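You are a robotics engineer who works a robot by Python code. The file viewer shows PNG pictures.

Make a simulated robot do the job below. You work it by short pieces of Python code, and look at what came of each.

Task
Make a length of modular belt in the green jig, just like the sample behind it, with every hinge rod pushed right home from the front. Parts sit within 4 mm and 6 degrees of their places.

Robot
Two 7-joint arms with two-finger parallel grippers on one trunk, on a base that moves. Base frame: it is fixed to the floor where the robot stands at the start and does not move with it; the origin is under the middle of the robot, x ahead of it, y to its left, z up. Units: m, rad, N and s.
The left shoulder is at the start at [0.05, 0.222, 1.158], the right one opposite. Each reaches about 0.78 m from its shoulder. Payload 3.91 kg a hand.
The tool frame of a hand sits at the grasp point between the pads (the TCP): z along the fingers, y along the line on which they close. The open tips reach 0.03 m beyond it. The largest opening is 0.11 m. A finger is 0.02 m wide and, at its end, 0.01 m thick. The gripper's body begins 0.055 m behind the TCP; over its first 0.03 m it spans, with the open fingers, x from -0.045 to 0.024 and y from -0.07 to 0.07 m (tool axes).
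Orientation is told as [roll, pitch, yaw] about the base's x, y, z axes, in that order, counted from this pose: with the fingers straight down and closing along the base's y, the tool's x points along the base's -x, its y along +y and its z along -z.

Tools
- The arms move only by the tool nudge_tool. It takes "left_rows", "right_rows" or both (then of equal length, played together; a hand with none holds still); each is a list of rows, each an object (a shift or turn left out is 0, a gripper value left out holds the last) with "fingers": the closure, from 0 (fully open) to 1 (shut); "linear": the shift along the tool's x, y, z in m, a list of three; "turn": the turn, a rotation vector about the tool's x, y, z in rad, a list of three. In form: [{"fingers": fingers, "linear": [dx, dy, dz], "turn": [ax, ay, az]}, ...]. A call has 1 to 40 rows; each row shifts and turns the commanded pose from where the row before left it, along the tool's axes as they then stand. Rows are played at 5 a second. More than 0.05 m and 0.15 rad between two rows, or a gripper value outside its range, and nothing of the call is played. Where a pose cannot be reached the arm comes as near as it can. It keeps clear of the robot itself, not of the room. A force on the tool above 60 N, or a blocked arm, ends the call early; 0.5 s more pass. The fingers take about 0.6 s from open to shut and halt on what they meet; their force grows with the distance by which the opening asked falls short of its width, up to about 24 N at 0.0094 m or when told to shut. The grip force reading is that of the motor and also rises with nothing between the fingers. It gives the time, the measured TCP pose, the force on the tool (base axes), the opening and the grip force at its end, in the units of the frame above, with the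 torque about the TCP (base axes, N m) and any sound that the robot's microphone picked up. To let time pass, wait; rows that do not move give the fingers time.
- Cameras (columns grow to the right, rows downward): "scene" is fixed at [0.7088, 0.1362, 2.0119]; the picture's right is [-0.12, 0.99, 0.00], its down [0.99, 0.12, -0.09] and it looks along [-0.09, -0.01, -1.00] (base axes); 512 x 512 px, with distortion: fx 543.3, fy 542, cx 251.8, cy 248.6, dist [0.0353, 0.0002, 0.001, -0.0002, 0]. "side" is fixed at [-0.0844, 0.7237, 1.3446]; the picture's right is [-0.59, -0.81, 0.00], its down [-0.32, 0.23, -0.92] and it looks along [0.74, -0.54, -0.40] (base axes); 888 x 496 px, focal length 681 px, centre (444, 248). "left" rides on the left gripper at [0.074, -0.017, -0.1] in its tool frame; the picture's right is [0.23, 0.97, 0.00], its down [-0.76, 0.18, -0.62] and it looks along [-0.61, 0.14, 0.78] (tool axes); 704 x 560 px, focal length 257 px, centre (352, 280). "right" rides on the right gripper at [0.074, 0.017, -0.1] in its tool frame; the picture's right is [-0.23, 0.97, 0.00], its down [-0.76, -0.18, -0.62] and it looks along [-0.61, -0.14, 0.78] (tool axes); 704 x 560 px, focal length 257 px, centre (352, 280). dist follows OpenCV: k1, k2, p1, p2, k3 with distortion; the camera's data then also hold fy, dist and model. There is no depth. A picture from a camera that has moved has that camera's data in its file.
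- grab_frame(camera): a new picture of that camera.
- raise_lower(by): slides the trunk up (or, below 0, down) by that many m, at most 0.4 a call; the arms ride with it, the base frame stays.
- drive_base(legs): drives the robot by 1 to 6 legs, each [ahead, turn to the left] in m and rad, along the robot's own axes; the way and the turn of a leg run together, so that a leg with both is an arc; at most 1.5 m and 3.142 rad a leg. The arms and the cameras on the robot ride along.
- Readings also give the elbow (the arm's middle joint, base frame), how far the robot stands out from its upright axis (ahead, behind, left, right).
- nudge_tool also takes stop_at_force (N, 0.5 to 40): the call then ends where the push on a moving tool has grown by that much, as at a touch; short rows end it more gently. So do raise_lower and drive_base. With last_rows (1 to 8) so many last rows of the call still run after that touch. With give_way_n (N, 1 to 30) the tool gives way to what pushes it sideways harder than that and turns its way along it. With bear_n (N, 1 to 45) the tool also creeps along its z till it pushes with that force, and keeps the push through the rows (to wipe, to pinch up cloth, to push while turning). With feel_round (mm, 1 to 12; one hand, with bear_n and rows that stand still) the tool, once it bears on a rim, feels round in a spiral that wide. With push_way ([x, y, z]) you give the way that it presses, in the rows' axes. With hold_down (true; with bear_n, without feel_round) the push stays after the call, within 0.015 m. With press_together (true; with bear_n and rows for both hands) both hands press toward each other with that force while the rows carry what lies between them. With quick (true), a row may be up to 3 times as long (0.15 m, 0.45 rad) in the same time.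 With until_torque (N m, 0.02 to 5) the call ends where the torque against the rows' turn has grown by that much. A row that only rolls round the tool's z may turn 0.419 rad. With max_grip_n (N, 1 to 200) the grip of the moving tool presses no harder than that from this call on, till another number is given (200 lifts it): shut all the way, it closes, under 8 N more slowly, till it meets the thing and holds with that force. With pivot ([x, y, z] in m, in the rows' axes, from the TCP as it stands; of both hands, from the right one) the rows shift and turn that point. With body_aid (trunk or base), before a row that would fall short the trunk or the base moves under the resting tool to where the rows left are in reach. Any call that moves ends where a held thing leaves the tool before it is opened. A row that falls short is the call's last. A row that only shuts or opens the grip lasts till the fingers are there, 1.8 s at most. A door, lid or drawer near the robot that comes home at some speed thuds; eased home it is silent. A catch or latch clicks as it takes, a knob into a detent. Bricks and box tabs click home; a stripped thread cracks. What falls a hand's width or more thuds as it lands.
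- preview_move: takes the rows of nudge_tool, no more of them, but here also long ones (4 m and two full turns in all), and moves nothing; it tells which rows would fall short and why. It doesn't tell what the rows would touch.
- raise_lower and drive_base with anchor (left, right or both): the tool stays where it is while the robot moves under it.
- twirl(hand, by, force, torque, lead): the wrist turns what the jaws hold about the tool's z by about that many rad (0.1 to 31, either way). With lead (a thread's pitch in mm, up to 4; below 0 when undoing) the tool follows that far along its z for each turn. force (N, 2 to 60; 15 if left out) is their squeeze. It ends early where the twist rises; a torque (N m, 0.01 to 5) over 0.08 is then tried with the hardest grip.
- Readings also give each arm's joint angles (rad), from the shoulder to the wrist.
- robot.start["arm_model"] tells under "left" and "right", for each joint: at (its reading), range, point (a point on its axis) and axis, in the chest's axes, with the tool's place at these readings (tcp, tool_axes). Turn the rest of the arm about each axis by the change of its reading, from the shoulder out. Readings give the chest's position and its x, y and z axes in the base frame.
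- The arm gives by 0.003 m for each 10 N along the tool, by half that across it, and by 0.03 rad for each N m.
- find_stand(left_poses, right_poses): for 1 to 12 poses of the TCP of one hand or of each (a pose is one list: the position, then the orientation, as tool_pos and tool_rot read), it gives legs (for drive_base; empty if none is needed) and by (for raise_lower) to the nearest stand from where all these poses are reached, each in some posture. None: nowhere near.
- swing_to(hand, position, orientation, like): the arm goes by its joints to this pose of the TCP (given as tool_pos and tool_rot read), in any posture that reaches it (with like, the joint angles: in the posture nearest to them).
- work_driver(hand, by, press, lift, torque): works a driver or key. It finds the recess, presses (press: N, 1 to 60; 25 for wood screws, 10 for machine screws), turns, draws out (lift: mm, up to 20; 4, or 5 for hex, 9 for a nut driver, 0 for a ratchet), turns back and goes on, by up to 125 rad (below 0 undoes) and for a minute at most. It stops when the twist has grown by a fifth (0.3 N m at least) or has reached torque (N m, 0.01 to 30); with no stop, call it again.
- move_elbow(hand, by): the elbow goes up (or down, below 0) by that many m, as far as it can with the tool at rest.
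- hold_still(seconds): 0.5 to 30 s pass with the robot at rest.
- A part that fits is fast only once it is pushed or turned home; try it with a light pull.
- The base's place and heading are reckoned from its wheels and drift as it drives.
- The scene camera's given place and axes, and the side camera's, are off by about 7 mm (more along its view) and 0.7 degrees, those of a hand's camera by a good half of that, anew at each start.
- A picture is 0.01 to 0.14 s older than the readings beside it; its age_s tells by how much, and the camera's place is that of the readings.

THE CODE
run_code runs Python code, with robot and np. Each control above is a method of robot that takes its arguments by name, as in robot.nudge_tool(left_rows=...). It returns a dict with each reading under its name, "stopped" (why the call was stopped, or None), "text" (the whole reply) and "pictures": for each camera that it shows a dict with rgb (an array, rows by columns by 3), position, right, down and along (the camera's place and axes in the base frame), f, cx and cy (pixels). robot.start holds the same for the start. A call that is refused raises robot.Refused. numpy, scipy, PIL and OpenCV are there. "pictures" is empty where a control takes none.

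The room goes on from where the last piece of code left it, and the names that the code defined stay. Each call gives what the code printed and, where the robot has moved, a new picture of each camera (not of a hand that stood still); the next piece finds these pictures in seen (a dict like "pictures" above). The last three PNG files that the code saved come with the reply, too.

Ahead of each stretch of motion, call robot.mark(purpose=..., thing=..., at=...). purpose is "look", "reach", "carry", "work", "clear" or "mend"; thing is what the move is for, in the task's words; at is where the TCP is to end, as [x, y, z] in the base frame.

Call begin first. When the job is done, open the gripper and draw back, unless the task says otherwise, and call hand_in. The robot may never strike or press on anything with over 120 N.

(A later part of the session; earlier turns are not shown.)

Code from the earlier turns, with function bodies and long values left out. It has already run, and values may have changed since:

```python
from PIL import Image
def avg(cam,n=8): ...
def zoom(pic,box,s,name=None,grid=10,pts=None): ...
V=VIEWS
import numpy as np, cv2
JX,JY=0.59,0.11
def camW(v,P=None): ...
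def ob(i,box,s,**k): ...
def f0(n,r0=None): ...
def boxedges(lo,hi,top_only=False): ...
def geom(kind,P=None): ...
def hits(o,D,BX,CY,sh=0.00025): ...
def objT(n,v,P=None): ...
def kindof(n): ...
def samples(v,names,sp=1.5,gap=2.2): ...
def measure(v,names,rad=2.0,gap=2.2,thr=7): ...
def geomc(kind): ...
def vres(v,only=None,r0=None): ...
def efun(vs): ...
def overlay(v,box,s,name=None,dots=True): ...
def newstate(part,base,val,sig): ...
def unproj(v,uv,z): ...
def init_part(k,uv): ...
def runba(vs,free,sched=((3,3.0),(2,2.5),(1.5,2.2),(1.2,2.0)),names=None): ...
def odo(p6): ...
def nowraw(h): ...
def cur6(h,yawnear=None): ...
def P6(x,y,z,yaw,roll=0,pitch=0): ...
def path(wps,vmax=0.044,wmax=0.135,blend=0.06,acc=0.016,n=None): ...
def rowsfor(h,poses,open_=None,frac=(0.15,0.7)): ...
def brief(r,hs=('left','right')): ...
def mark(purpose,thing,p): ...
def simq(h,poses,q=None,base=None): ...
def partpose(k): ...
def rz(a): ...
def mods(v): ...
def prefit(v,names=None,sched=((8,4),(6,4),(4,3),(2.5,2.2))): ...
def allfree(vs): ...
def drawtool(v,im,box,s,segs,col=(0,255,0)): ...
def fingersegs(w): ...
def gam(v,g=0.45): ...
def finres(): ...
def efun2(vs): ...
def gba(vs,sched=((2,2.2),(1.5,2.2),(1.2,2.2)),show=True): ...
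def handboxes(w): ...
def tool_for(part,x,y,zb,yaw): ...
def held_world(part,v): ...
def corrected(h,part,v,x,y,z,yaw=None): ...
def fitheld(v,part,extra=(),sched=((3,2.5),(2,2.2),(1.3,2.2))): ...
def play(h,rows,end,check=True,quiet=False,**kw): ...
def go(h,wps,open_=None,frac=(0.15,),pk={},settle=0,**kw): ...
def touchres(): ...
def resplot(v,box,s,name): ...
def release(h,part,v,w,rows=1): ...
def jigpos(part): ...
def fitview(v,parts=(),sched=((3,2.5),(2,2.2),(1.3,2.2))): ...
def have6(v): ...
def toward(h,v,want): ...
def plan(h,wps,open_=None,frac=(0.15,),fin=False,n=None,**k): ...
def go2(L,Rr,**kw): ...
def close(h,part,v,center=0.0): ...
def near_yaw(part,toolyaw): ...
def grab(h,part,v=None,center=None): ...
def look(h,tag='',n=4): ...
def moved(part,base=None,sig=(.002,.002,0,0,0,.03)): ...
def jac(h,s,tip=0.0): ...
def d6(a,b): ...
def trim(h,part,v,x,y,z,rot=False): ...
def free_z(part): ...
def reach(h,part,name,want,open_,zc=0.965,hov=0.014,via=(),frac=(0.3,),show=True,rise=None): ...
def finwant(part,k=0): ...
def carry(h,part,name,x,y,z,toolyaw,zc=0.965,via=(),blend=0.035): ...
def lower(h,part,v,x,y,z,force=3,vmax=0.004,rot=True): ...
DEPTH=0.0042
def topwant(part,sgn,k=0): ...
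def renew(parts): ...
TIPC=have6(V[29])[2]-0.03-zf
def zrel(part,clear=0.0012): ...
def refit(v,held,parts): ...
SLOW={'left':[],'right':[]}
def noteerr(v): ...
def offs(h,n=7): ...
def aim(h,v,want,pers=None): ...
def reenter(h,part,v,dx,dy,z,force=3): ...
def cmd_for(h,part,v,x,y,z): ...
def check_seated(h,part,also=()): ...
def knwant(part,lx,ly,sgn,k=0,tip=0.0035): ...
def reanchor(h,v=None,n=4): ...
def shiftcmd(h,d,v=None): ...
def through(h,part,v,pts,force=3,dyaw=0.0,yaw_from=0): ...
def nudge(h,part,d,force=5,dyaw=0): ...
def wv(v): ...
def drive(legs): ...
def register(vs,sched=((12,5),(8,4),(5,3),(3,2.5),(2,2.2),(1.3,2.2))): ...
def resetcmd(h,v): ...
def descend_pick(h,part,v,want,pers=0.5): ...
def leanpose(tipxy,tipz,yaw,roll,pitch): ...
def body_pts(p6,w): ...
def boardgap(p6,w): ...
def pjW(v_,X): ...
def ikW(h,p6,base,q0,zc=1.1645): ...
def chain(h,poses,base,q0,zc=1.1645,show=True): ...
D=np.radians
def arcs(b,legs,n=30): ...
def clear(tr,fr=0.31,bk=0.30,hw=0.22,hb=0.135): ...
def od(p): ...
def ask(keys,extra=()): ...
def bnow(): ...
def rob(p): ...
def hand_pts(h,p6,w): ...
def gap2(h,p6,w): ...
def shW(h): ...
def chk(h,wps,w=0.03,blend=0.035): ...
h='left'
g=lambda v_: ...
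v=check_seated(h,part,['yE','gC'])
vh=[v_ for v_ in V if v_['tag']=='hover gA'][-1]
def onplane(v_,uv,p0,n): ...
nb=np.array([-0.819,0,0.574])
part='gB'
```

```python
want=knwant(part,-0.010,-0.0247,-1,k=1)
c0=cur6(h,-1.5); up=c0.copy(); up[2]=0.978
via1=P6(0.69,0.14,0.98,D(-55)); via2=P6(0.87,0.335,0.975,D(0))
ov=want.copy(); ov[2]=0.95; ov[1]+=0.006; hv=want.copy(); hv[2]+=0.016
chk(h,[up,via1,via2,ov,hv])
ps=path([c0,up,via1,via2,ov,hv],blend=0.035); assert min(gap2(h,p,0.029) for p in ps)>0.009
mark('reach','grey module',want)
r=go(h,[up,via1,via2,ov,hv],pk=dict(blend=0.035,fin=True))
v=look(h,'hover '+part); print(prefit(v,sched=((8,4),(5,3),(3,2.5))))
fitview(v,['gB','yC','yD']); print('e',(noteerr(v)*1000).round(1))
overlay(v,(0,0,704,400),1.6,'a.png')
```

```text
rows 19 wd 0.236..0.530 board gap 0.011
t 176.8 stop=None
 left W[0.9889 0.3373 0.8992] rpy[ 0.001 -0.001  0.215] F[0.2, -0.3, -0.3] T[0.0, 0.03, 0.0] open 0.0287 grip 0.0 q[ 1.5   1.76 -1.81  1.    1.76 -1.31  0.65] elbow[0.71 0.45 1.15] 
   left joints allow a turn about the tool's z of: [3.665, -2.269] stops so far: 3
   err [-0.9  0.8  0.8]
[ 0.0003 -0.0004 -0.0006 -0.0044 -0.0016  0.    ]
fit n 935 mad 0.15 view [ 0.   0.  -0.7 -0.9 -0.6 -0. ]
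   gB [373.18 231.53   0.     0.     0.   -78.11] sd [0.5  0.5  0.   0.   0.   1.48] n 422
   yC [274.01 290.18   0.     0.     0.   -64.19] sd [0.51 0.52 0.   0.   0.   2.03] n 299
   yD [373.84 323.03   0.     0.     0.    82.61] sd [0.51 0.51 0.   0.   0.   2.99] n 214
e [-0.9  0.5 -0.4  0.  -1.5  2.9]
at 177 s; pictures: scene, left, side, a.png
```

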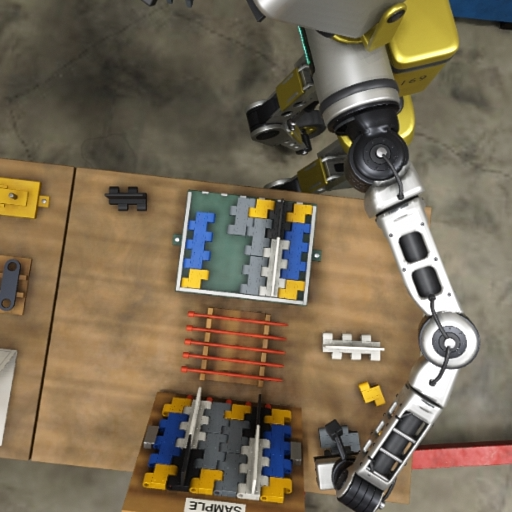

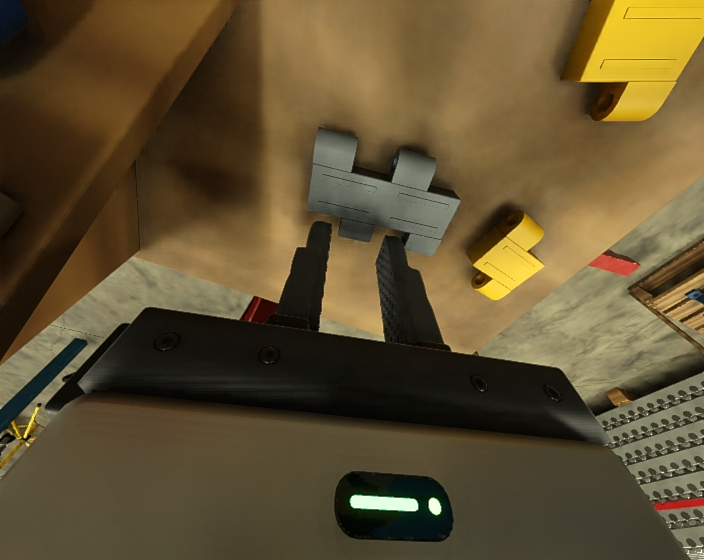

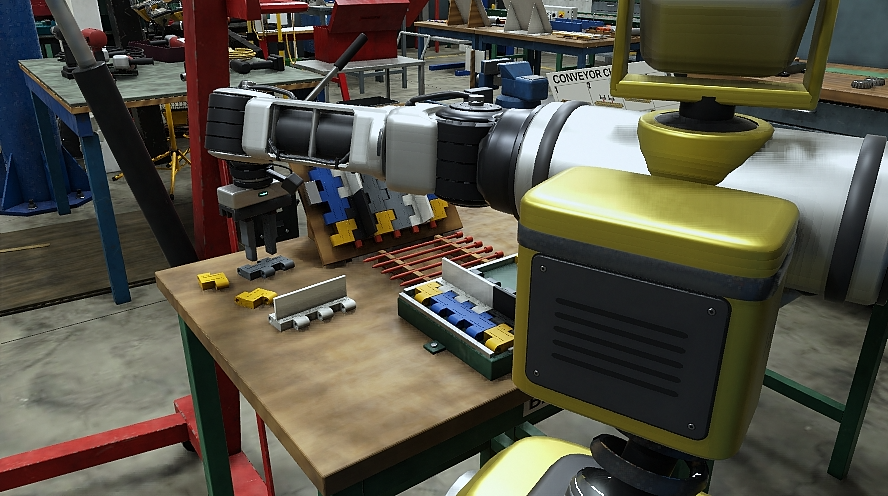

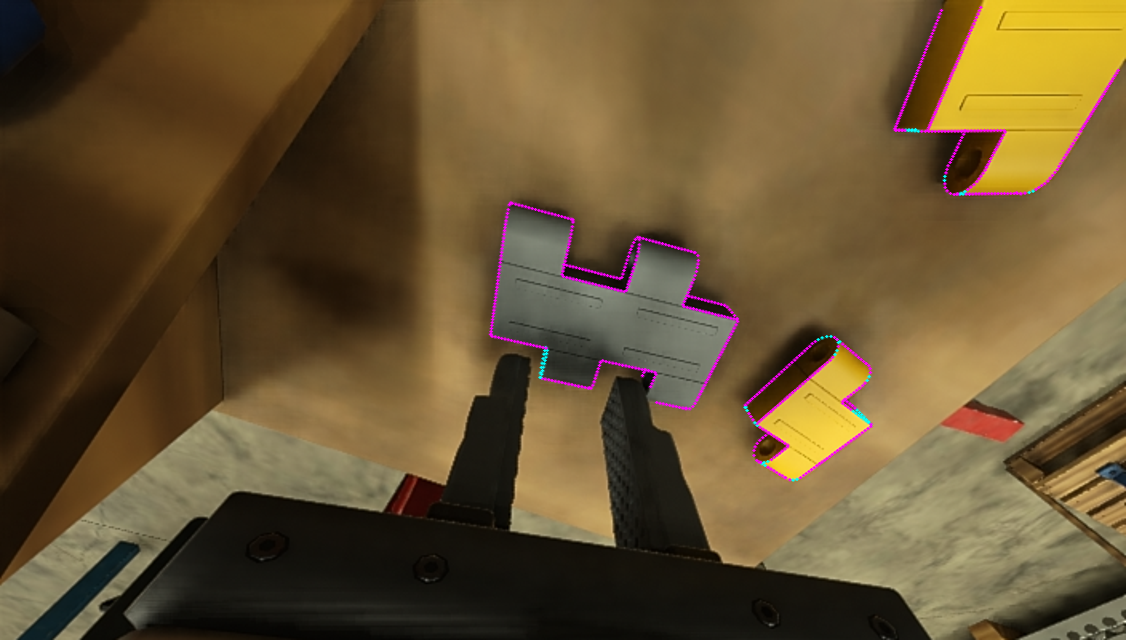

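```python
want=knwant(part,-0.010,-0.0247,-1,k=1)
v=descend_pick(h,part,v,want)
d=have6(v)-want; assert abs(d[:3]).max()<0.0025
r=close(h,part,v,center=0.010); assert 0.016<r[h+'_opening']<0.021
SLOW[h]=[(0,np.array([-0.6,-0.2,-0.7,0,0,0])/1000)]*3
v=carry(h,part,'grey module',0.0196,-0.0212,0.018,-np.pi/2,zc=0.975,via=[P6(0.87,0.33,0.978,D(0)),P6(0.72,0.16,0.98,D(-55))])
refit(v,part,['gA','gC','gD'])
overlay(v,(100,0,600,360),2.2,'a.png')
```

```text
corr [  0.3   0.1 -15.5   0.1   0.7  -7.6]
t 178.2 stop=None
 left W[0.9883 0.3368 0.8822] rpy[-0.003 -0.002  0.209] F[0.1, 0.4, 0.3] T[0.0, 0.01, 0.01] open 0.0287 grip 0.0 q[ 1.48  1.74 -1.88  0.98  1.81 -1.26  0.63] elbow[0.71 0.44 1.16] 
   left joints allow a turn about the tool's z of: [3.491, -2.269] stops so far: 3
   err [-1.8  0.2 -0.6]
fit n 953 mad 0.17 view [ 0.1  0.  -0.7 -1.   0.5 -1.5]
   gB [373.21 231.69   0.     0.     0.   -78.09] sd [0.07 0.06 0.   0.   0.   1.15] n 446
tool-want [-0.3  0.2 -0.8 -4.1 -1.2 -0.8] e [-1.   0.4 -1.2 -3.8 -2.7  2.1]
t 178.8 stop=None
 left W[0.9883 0.3369 0.8821] rpy[-0.003 -0.002  0.209] F[0.4, -0.9, 0.7] T[0.01, -0.03, -0.01] open 0.0187 grip 24.0 q[ 1.48  1.74 -1.88  0.98  1.81 -1.26  0.63] elbow[0.71 0.44 1.16] 
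   left joints allow a turn about the tool's z of: [3.491, -2.269] stops so far: 3
held [  -24.4    10.    -32.7    -1.2     4.1 -1570.8]
t 183.5 stop=None
 left W[0.6014 0.0641 0.9293] rpy[-0.009 -0.    -1.567] F[0.2, -0.5, -1.4] T[0.0, -0.03, -0.02] open 0.0185 grip 24.0 q[ 1.43  1.3  -1.59  2.29  1.45 -1.48  0.65] elbow[0.75 0.32 1.15] 
   left joints allow a turn about the tool's z of: [3.665, -2.269] stops so far: 3
   err [ 1.  -0.5 -1. ]
fit n 2535 mad 0.23 view [0.5 0.2 0.1 5.1 0.2 1.1] held [  -24.6    10.1   -32.5    -2.      3.5 -1567.2] 
  at [   21.2   -20.2    17.8    -7.1    -5.8 -3133.5]
  e [ 1.1  0.3 -1.2  6.3  5.3  4.5]
fit n 2570 mad 0.21 view [ 0.5  0.2  0.1  5.1 -0.1  1.1] held [  -24.6    10.1   -32.4    -2.2     3.5 -1567.2] 
  at [   21.2   -20.3    17.8    -7.4    -5.6 -3133.5]
{'gA': [-60.37, -19.3, -0.41], 'gC': [-20.93, 20.5, -0.1], 'gD': [59.82, 20.79, -0.07]}
at 184 s; pictures: scene, left, side, a.png
```

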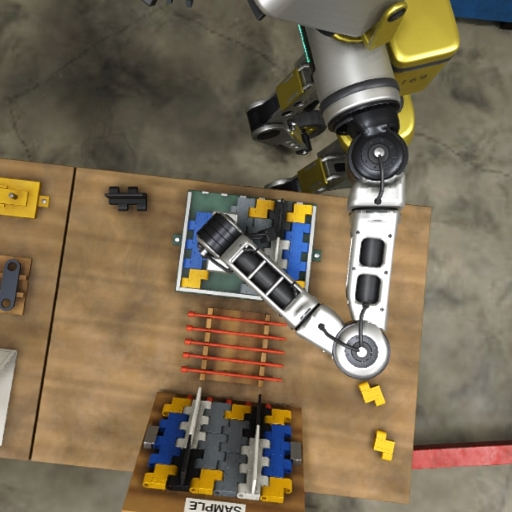

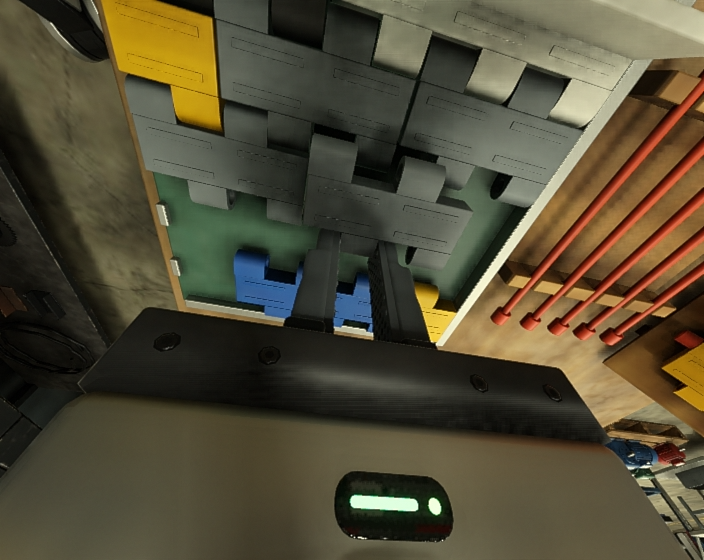

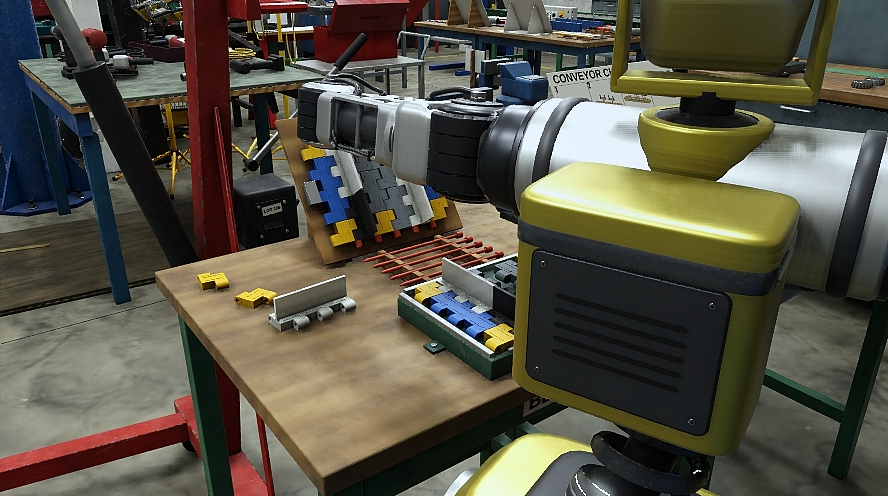

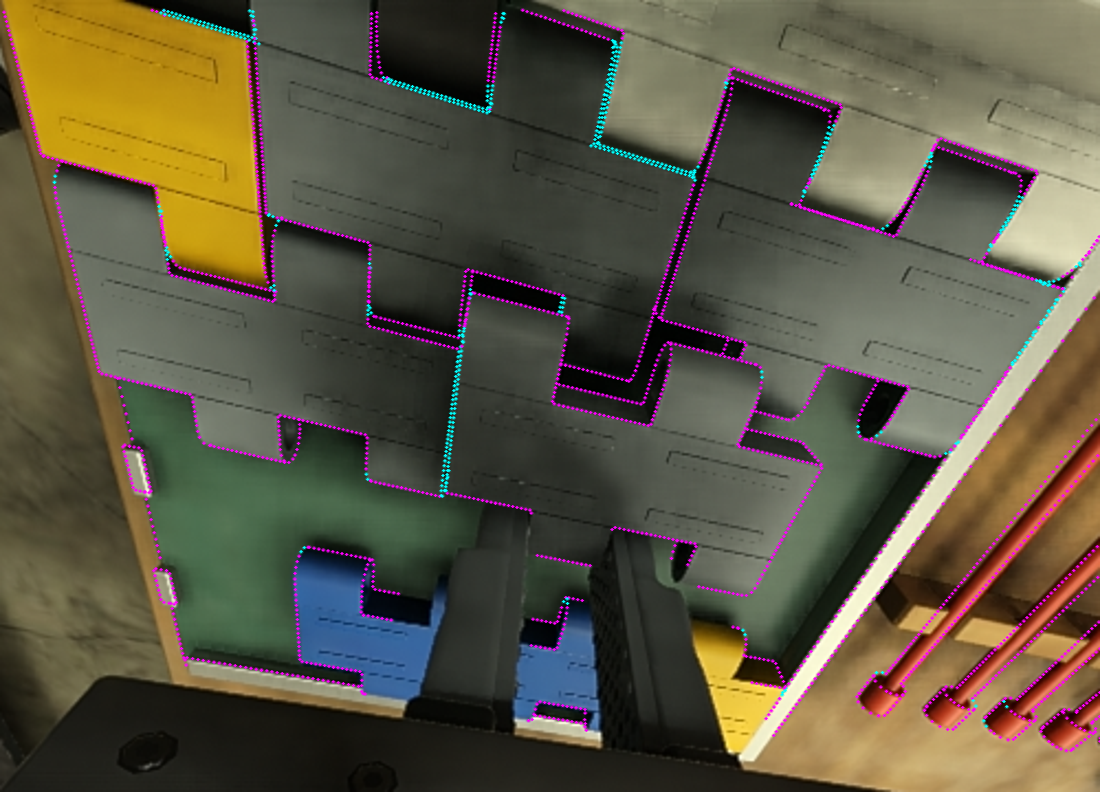

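```python
v=through(h,part,v,[(19.2,-21.0,16.2),(19.2,-21.0,15.0),(19.2,-21.0,14.6)],force=3,dyaw=-0.005)
```

```text
first step [-0.4 -0.2 -2.1]
t 184.5 stop=None
 left W[0.6003 0.0628 0.9257] rpy[-0.009 -0.    -1.574] F[-0.1, 0.0, 0.0] T[-0.04, 0.01, 0.02] open 0.0185 grip 24.2 q[ 1.42  1.3  -1.59  2.28  1.44 -1.47  0.64] elbow[0.75 0.32 1.15] 
   left joints allow a turn about the tool's z of: [3.665, -2.269] stops so far: 3
   err [ 0.4 -1.6 -0.9]
fit n 2493 mad 0.20 view [-0.1  0.7 -0.5  4.1 -0.1  0.2] held [  -24.6    10.1   -32.4    -2.      4.  -1566.8] 
  at [   20.7   -21.8    14.     -6.3    -5.1 -3141.1]
  e [ 0.8 -0.9 -1.3  5.5  5.   1.5]
at 184 s; pictures: scene, left, side
```

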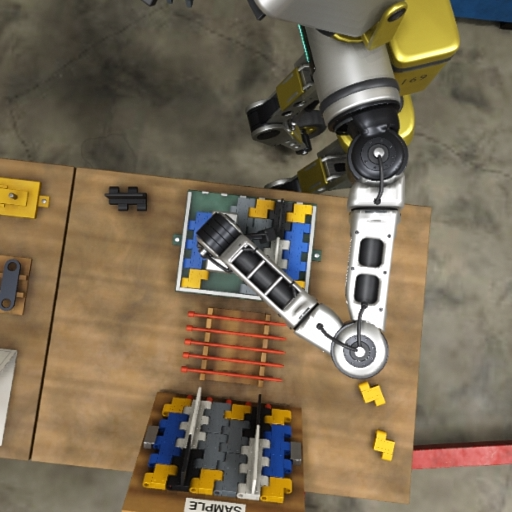

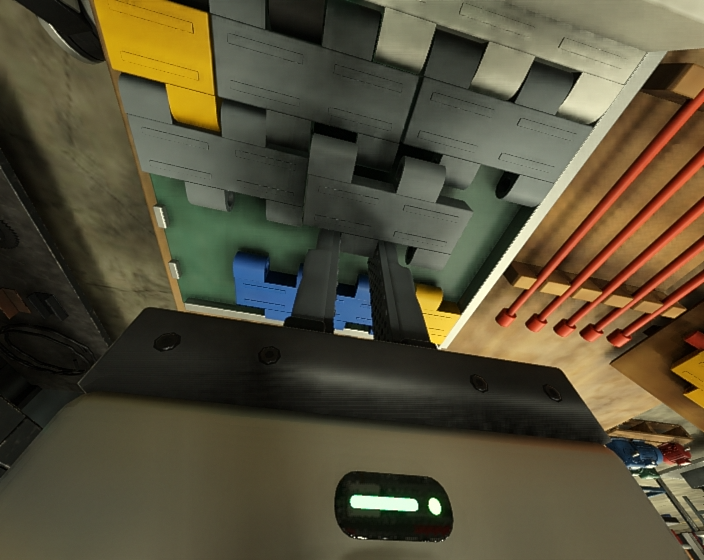

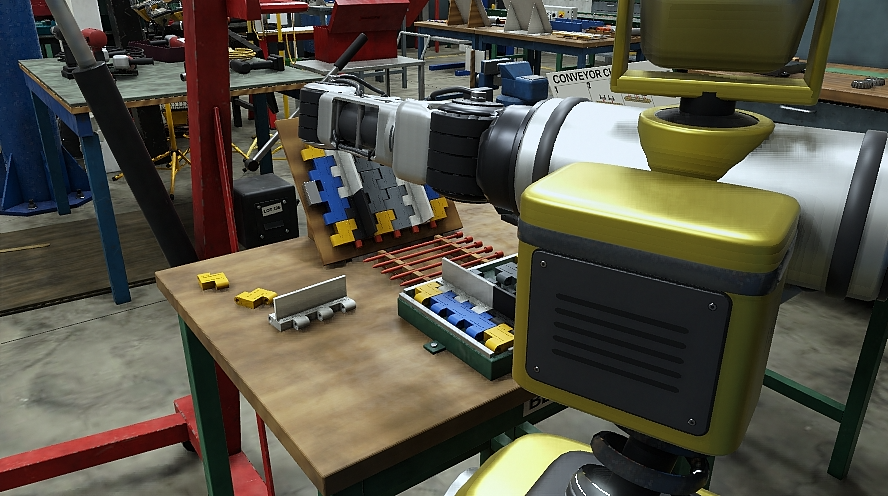

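```python
SLOW[h]=[(0,np.array([0.7,-0.7,-1.2,0,0,0])/1000)]*2
v=through(h,part,v,[(19.3,-21.3,z) for z in (14.1,13.6,12.4,10.5,7.5,4)]+[(19.3,-20.6,1.8),(19.4,-19.6,1.4),(19.4,-19.2,1.3)],force=3)
refit(v,part,['gA','gC','gD'])
overlay(v,(200,0,560,280),3,'a.png')
```

```text
first step [-1.3  0.3  0. ]
t 185.9 stop=stopped in row 5 (left hand): the force on the tool changed by as much as was asked; the commanded pose now lies on the row's line, as far along as the tool got
 left W[0.5983 0.0638 0.9249] rpy[-0.009  0.002 -1.576] F[0.0, 0.6, -0.2] T[-0.04, 0.0, 0.0] open 0.0185 grip 23.9 q[ 1.42  1.29 -1.59  2.29  1.44 -1.47  0.65] elbow[0.75 0.32 1.15] 
   left joints allow a turn about the tool's z of: [3.665, -2.269] stops so far: 3 stopped in row 5 (left hand): the force on the tool changed by as much as was asked; the commanded pose now lies on the row's line, as far along as the tool got
   err [-0.3 -0.9  0. ]
fit n 2494 mad 0.21 view [ 0.4  0.3 -0.4  2.8  0.1  1.7] held [  -24.6    10.1   -32.4    -2.1     3.4 -1566.9] 
  at [  18.6  -21.3   13.5   -6.7   -6.  3141.5]
fit n 2537 mad 0.20 view [ 0.3  0.3 -0.4  2.6  0.1  1.6] held [  -24.6    10.1   -32.4    -2.1     3.4 -1566.9] 
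  at [  18.6  -21.3   13.5   -6.5   -6.1 3141.4]
{'gA': [-60.56, -19.18, -0.31], 'gC': [-20.93, 20.53, -0.08], 'gD': [59.77, 20.83, -0.05]}
at 186 s; pictures: scene, side, a.png
```

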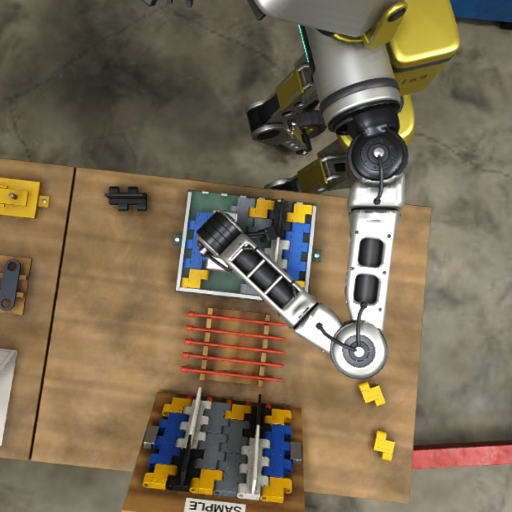

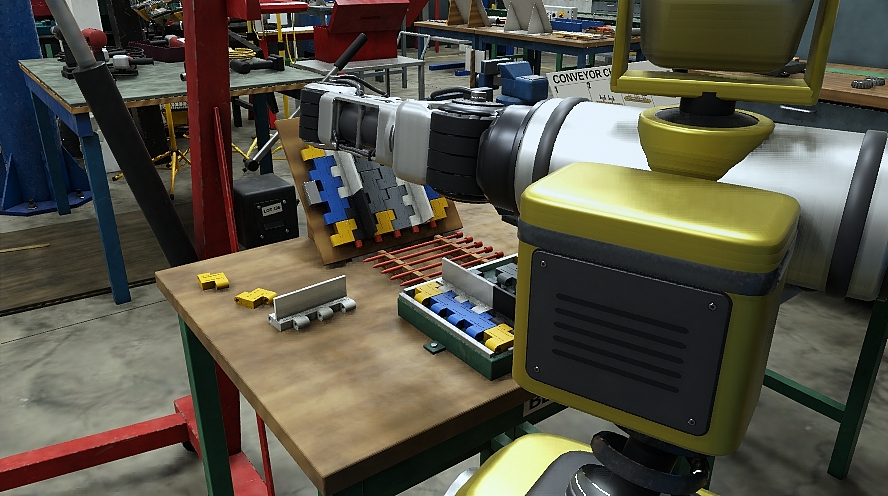

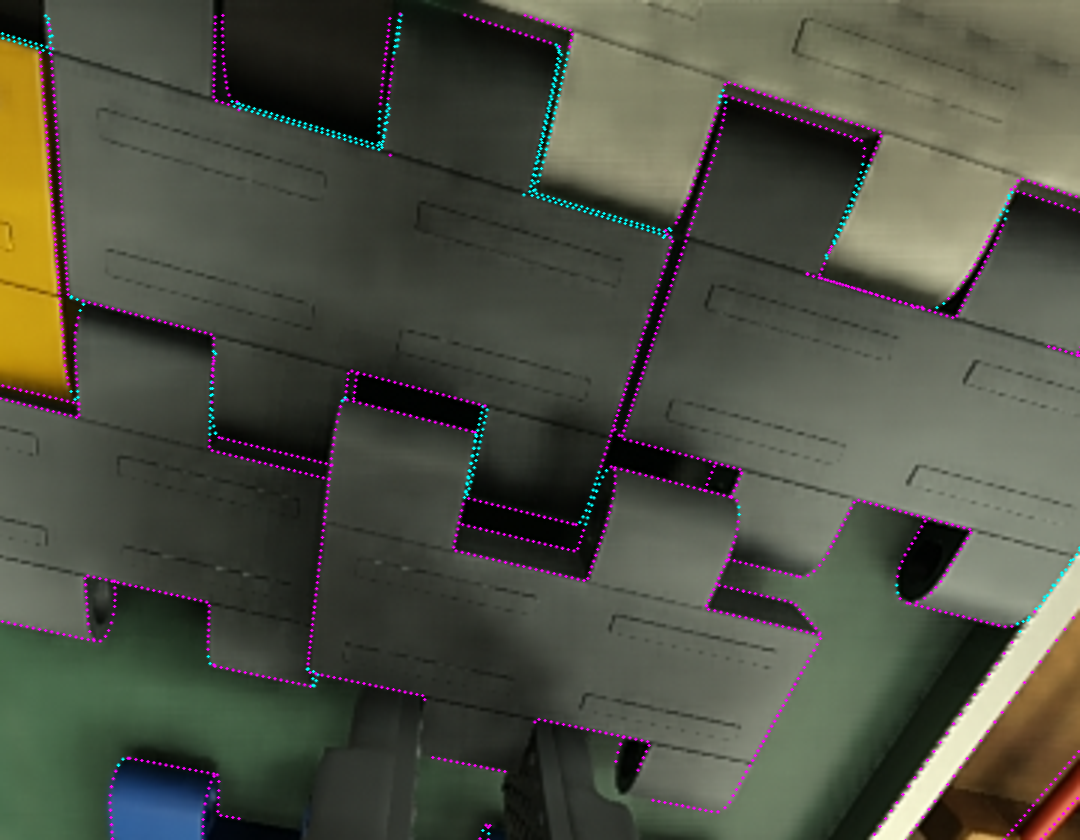

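```python
e=d6(v['cmd'],have6(v)); print((e*1000).round(1))
SLOW[h]=[(0,np.r_[0.8*e[:3]+0.2*np.array([0,-0.3,-0.7])/1000,0,0,0])]*2
v=through(h,part,v,[(19.45,-21.3,z) for z in (14.0,13.6,12.4,10.5,7.5,4)]+[(19.4,-20.6,1.8),(19.4,-19.6,1.4),(19.4,-19.2,1.3)],force=3)
refit(v,part,['gA','gC','gD'])
overlay(v,(200,0,560,280),3,'a.png')
```

```text
[-0.  -0.7 -0.1  5.6  5.3  0.9]
first step [ 0.9 -0.1  0.6]
t 187.3 stop=stopped in row 5 (left hand): the force on the tool changed by as much as was asked; the commanded pose now lies on the row's line, as far along as the tool got
 left W[0.5984 0.0639 0.9249] rpy[-0.009  0.002 -1.576] F[0.5, 0.7, 0.3] T[0.0, 0.01, 0.01] open 0.0185 grip 24.0 q[ 1.42  1.29 -1.59  2.29  1.44 -1.47  0.65] elbow[0.75 0.32 1.15] 
   left joints allow a turn about the tool's z of: [3.665, -2.269] stops so far: 3 stopped in row 5 (left hand): the force on the tool changed by as much as was asked; the commanded pose now lies on the row's line, as far along as the tool got
   err [-1.2 -0.7  0. ]
fit n 2460 mad 0.19 view [ 0.3  0.3 -0.4  2.8 -0.1  1.7] held [  -24.6    10.1   -32.4    -2.1     3.3 -1567. ] 
  at [  18.5  -21.2   13.5   -6.8   -5.9 3141.6]
fit n 2523 mad 0.20 view [ 0.3  0.3 -0.4  2.8  0.1  1.7] held [  -24.6    10.1   -32.4    -2.1     3.3 -1567. ] 
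  at [  18.5  -21.2   13.5   -6.7   -6.2 3141.6]
{'gA': [-60.55, -19.19, -0.3], 'gC': [-20.93, 20.51, -0.07], 'gD': [59.77, 20.81, -0.05]}
at 187 s; pictures: scene, side, a.png
```

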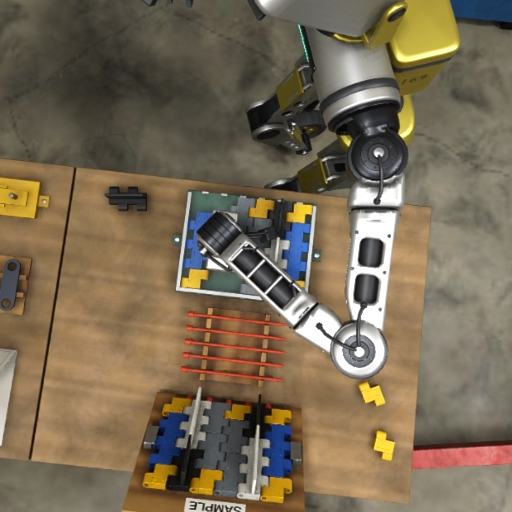

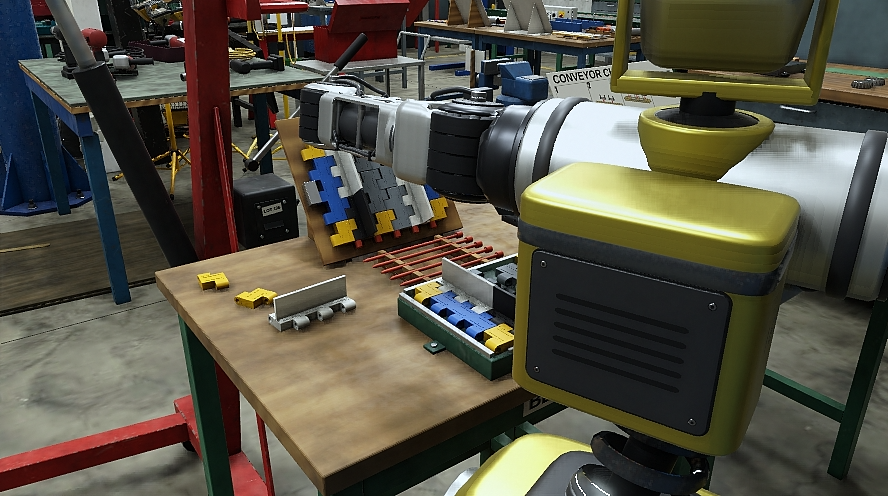

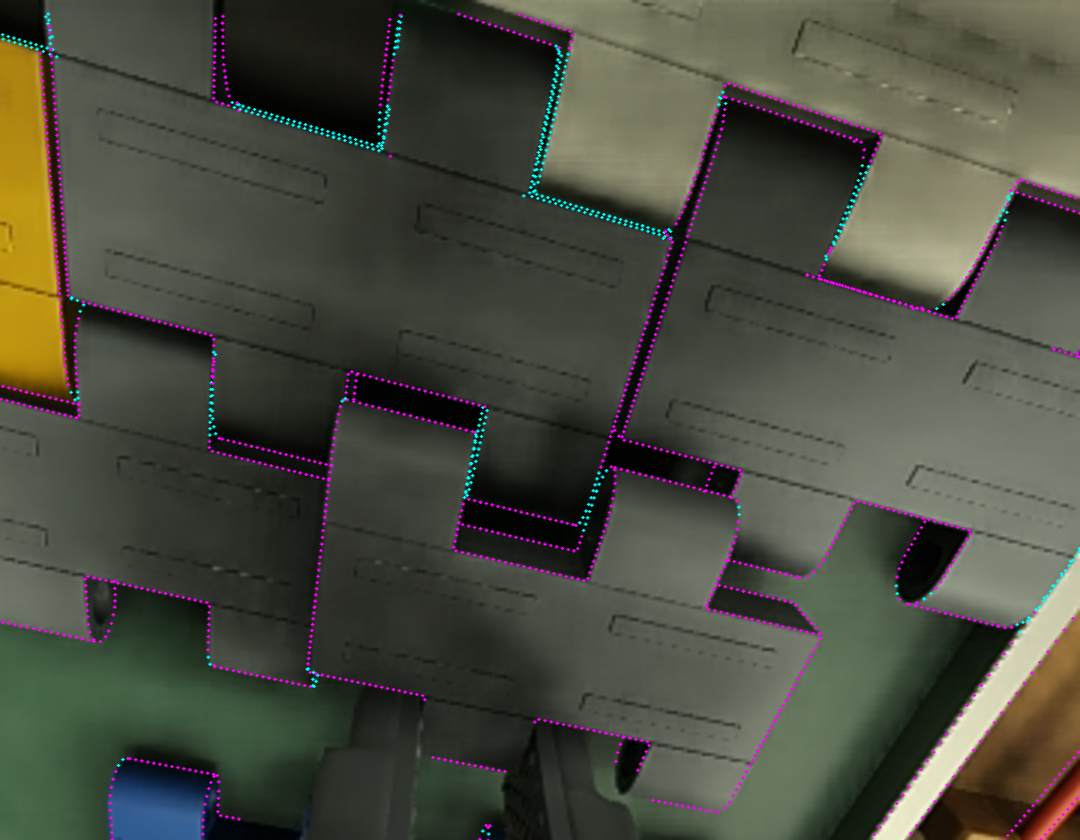

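```python
v=nudge(h,part,(0.8,0,1.3),force=5)
```

```text
None [0.4, 0.2, -0.1]
fit n 2537 mad 0.20 view [ 0.7  0.4 -0.5  3.6 -0.3  1.6] held [  -24.6    10.1   -32.5    -2.1     3.7 -1567. ] 
  at [  19.4  -20.9   14.6   -7.1   -5.1 3141.6]
  e [-0.9 -0.2 -0.3  6.2  4.7  1.2]
at 188 s; pictures: scene, side
```

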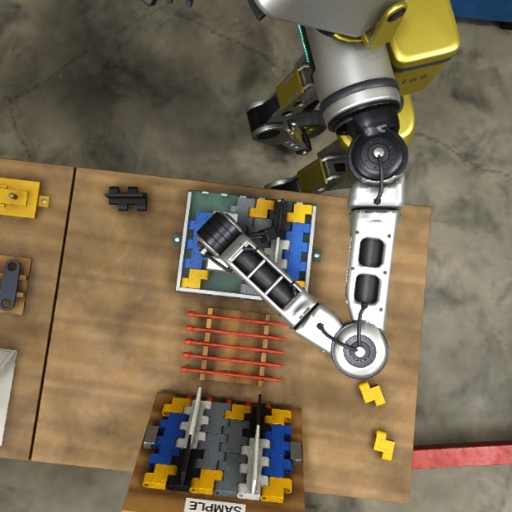

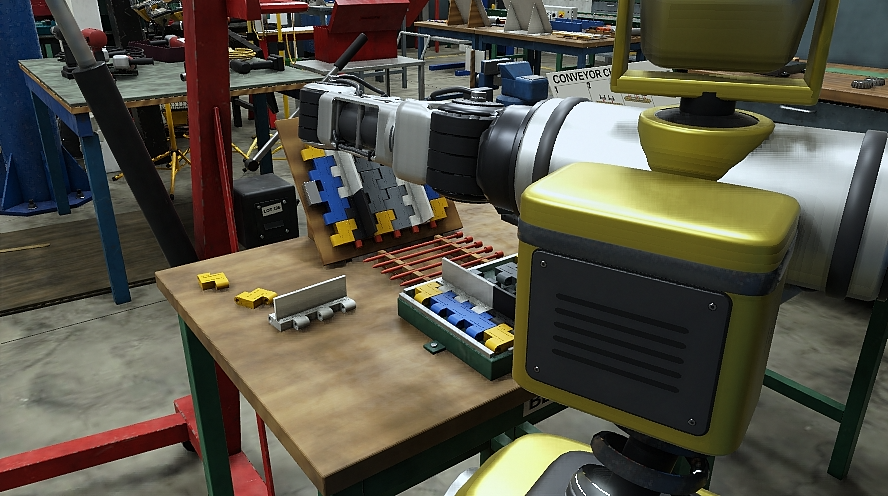

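```python
SLOW[h]=[(0,np.array([-0.9,-0.3,-0.6,0,0,0])/1000)]*2
v=through(h,part,v,[(19.4,-21.0,z) for z in (13.4,12.2,10.3,7.5,4)]+[(19.3,-20.4,1.8),(19.3,-19.5,1.4),(19.3,-19.1,1.3)],force=3)
refit(v,part,['gA','gC','gD'])
overlay(v,(200,0,560,280),3,'a.png')
```

```text
first step [-0.  -0.  -0.9]
t 189.8 stop=None
 left W[0.5988 0.0666 0.9149] rpy[-0.009  0.002 -1.576] F[0.5, -0.4, -0.1] T[-0.02, -0.03, 0.01] open 0.0185 grip 23.9 q[ 1.39  1.3  -1.61  2.29  1.4  -1.44  0.65] elbow[0.75 0.32 1.14] 
   left joints allow a turn about the tool's z of: [3.665, -2.269] stops so far: 3
   err [-1.5  0.1  1.7]
fit n 2363 mad 0.21 view [ 0.6 -0.1 -0.3  1.5 -0.   1.7] held [  -24.5    10.2   -32.6    -0.7     2.6 -1566.4] 
  at [   19.5   -19.      2.2    -3.7    -6.4 -3140.9]
  e [-0.7 -0.   0.5  4.2  4.9  1.3]
fit n 2339 mad 0.21 view [ 0.6 -0.  -0.3  1.5 -0.1  1.9] held [  -24.5    10.2   -32.6    -0.4     2.6 -1566.5] 
  at [   19.5   -19.      2.2    -3.4    -6.3 -3140.8]
{'gA': [-60.57, -19.16, -0.22], 'gC': [-20.94, 20.57, 0.02], 'gD': [59.69, 20.86, -0.03]}
at 190 s; pictures: scene, left, side, a.png
```

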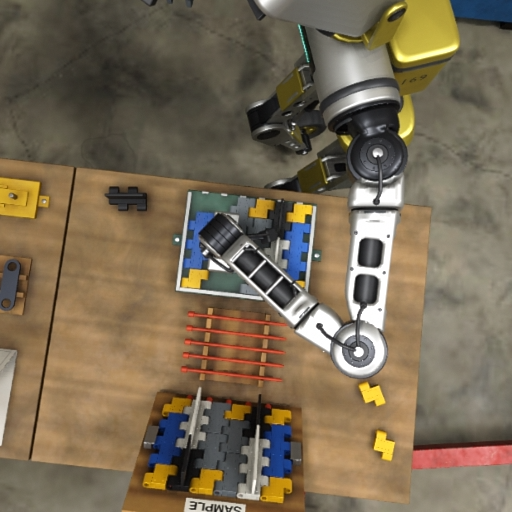

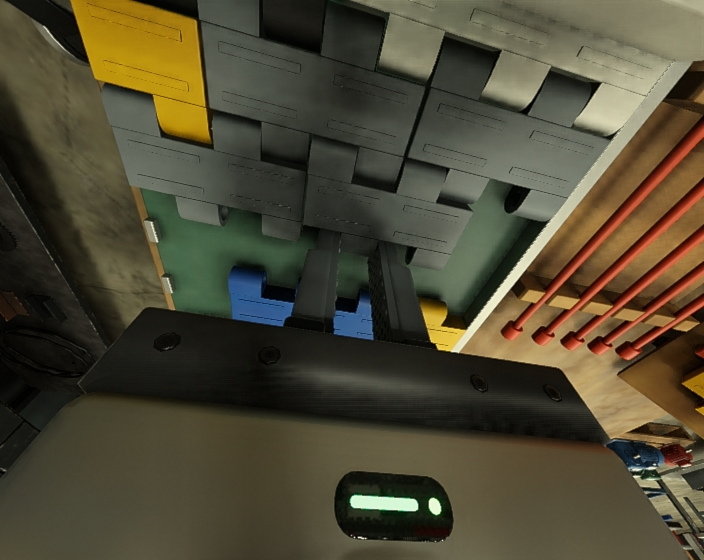

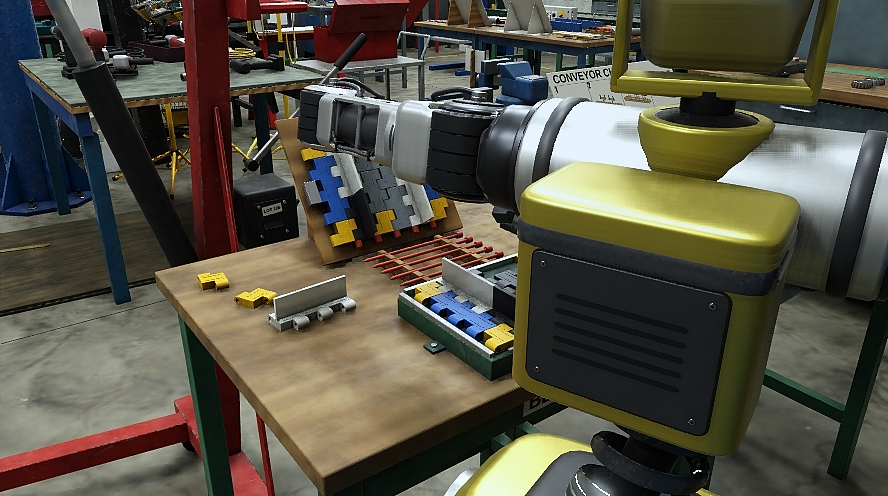

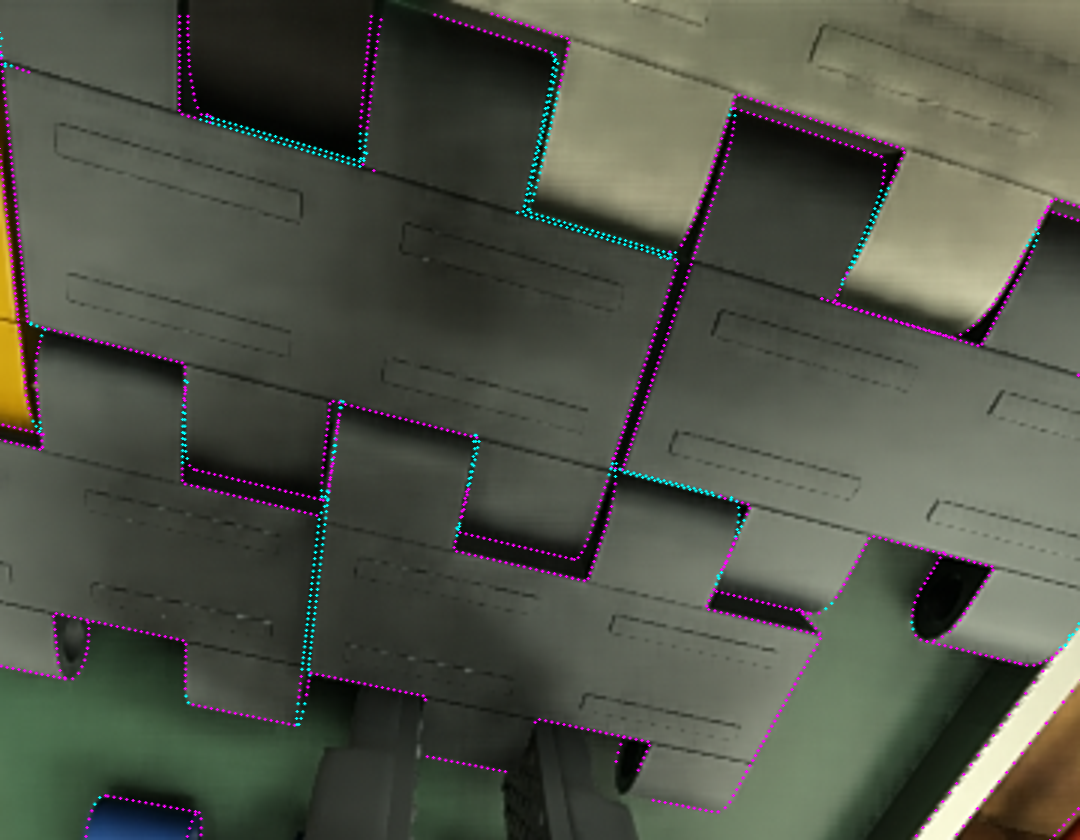

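```python
mark('clear','grey module',cur6(h))
release(h,part,v,0.029)
v=check_seated(h,part,['gA'])
assert abs(jigpos(part)[0]-19.5)<1.2 and abs(jigpos(part)[1]+19.2)<1.5
part='yC'; want=topwant(part,-1); print(want)
c0=cur6(h,-1.5); up=c0.copy(); up[2]=0.975
via1=P6(0.74,0.20,0.978,D(-115)); ov=want.copy(); ov[2]=0.955; hv=want.copy(); hv[2]+=0.012
chk(h,[up,via1,ov,hv],0.051)
mark('reach','yellow module',want)
r=go(h,[up,via1,ov,hv],open_=0.051,frac=(0.3,),pk=dict(blend=0.035,fin=True))
v=look(h,'hover '+part); print(prefit(v,sched=((8,4),(5,3),(3,2.5))))
fitview(v,['yC','yD']); print('e',(noteerr(v)*1000).round(1))
overlay(v,(0,0,704,400),1.6,'a.png')
```

```text
t 190.4 stop=None
 left W[0.5988 0.0666 0.9149] rpy[-0.009  0.002 -1.576] F[0.4, -0.2, -0.4] T[0.0, 0.0, -0.01] open 0.0286 grip 0.0 q[ 1.39  1.3  -1.61  2.29  1.4  -1.44  0.65] elbow[0.75 0.32 1.14] 
   left joints allow a turn about the tool's z of: [3.665, -2.269] stops so far: 3
fit n 2344 mad 0.21 view [ 0.6  0.  -0.3  1.4  0.1  1.8]
   gB [ 19.36 -18.9    0.     0.     0.    -0.  ] sd [0.04 0.03 0.   0.   0.   1.16] n 249
fit n 2319 mad 0.20 view [ 0.6  0.  -0.2  1.2  0.1  1.8]
   gB [ 19.19 -18.78   0.12  -0.32  -0.56  -0.14] sd [0.1  0.11 0.2  4.73 3.89 1.86] n 247
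fit n 2310 mad 0.19 view [ 0.6  0.  -0.2  1.1  0.   1.7]
   gB [ 19.36 -18.9    0.     0.     0.     0.02] sd [0.05 0.03 0.   0.   0.   1.22] n 244
   gA [-60.58 -19.14   0.     0.     0.    -0.22] sd [0.04 0.03 0.   0.   0.   0.99] n 338
[ 0.864   0.4002  0.888   0.      0.     -2.6911]
rows 15 wd 0.263..0.417 board gap 0.088
t 194.3 stop=None
 left W[0.8628 0.3996 0.9015] rpy[ 0.002 -0.004 -2.69 ] F[-0.1, 0.2, 0.5] T[0.04, -0.03, 0.0] open 0.0506 grip 0.0 q[ 1.58  2.28 -1.82  1.68  1.54 -1.34 -2.06] elbow[0.61 0.56 1.16] 
   left joints allow a turn about the tool's z of: [0.873, -5.061] stops so far: 3
   err [-1.2 -0.6  1.5]
[ 0.      0.0012 -0.001   0.0119 -0.0068  0.0017]
fit n 569 mad 0.17 view [ 1.1  1.1 -0.9  0.5 -0.7 -0.1]
   yC [274.75 289.5    0.     0.     0.   -63.96] sd [0.18 0.14 0.   0.   0.   2.41] n 261
   yD [374.45 322.56   0.     0.     0.    82.83] sd [0.22 0.21 0.   0.   0.   1.9 ] n 219
e [-0.5  1.6  0.1 -3.3  1.7  0.6]
at 194 s; pictures: scene, left, side, a.png
```

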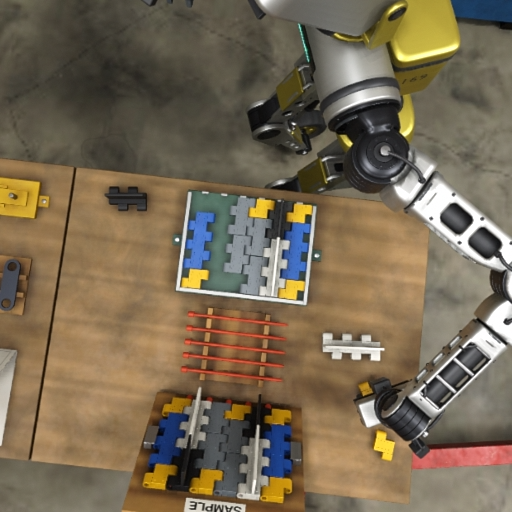

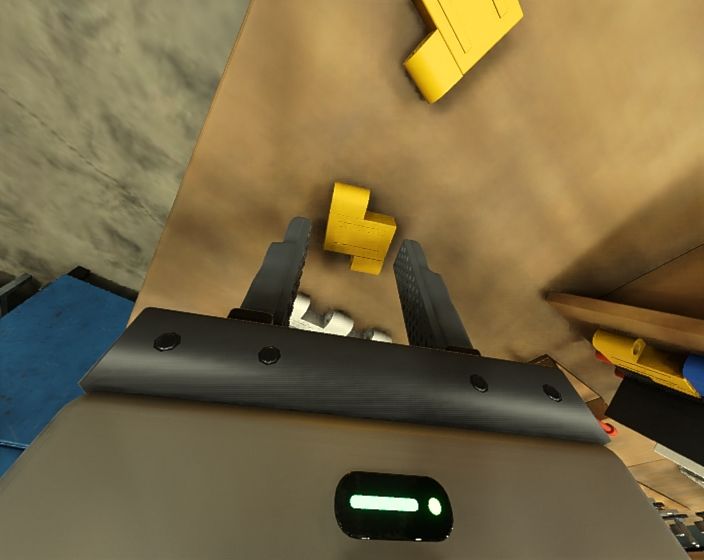

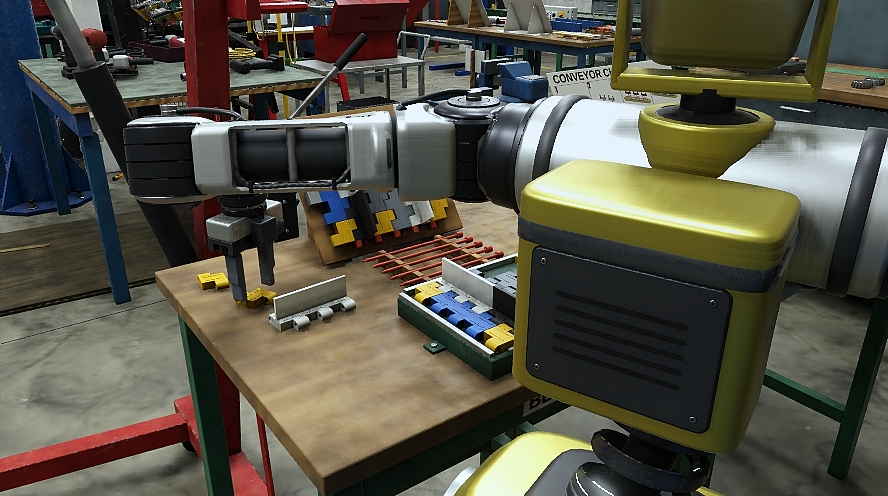

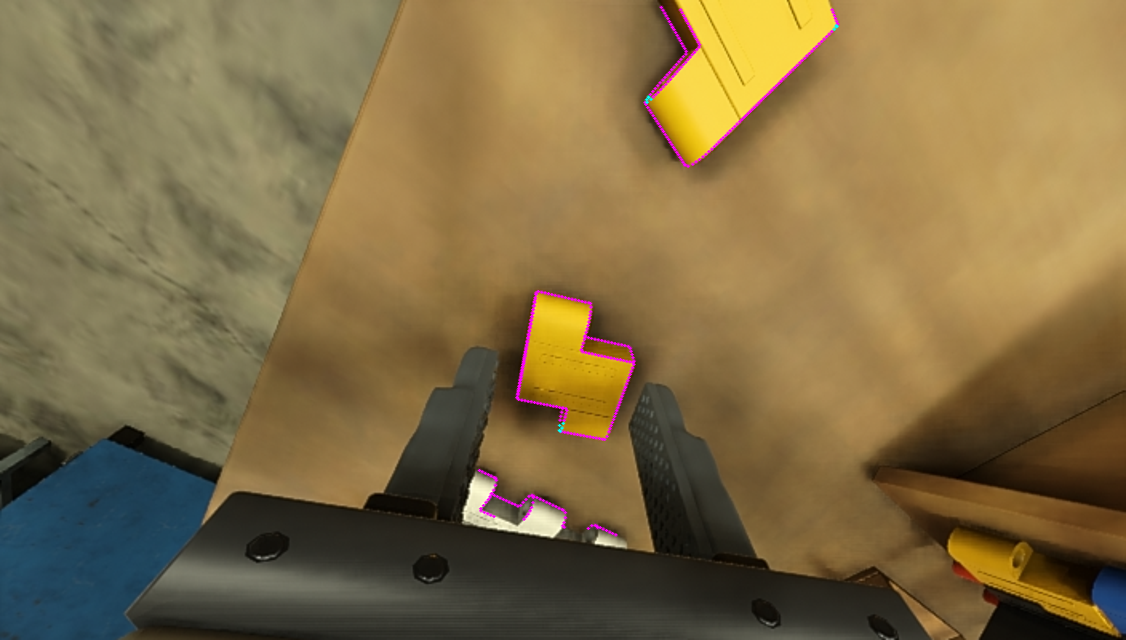

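```python
want=topwant(part,-1)
SLOW[h]=[(0,np.array([-0.8,0.5,-0.7,0,0,0])/1000)]*2
v=descend_pick(h,part,v,want)
print(TIPC,DEPTH)
```

```text
corr [  1.4  -1.7 -11.7  -1.1   1.5   3.4]
t 195.4 stop=None
 left W[0.8635 0.3997 0.888 ] rpy[ 0.002 -0.004 -2.69 ] F[-0.9, 0.0, -0.4] T[-0.02, -0.03, -0.02] open 0.0506 grip 0.0 q[ 1.59  2.26 -1.86  1.66  1.54 -1.3  -2.06] elbow[0.61 0.56 1.16] 
   left joints allow a turn about the tool's z of: [0.873, -5.061] stops so far: 3
   err [-2.   1.2 -0.3]
fit n 529 mad 0.17 view [ 1.   0.3  0.4  0.2 -0.9 -0.2]
   yC [274.88 289.62   0.     0.     0.   -64.1 ] sd [0.08 0.08 0.   0.   0.   2.16] n 274
tool-want [-0.1  0.7  0.1  2.3 -2.8 -3.7] e [-0.7  1.8 -0.2 -5.   2.4 -3.2]
0.014860447523345588 0.0042
at 195 s; pictures: scene, left, side
```

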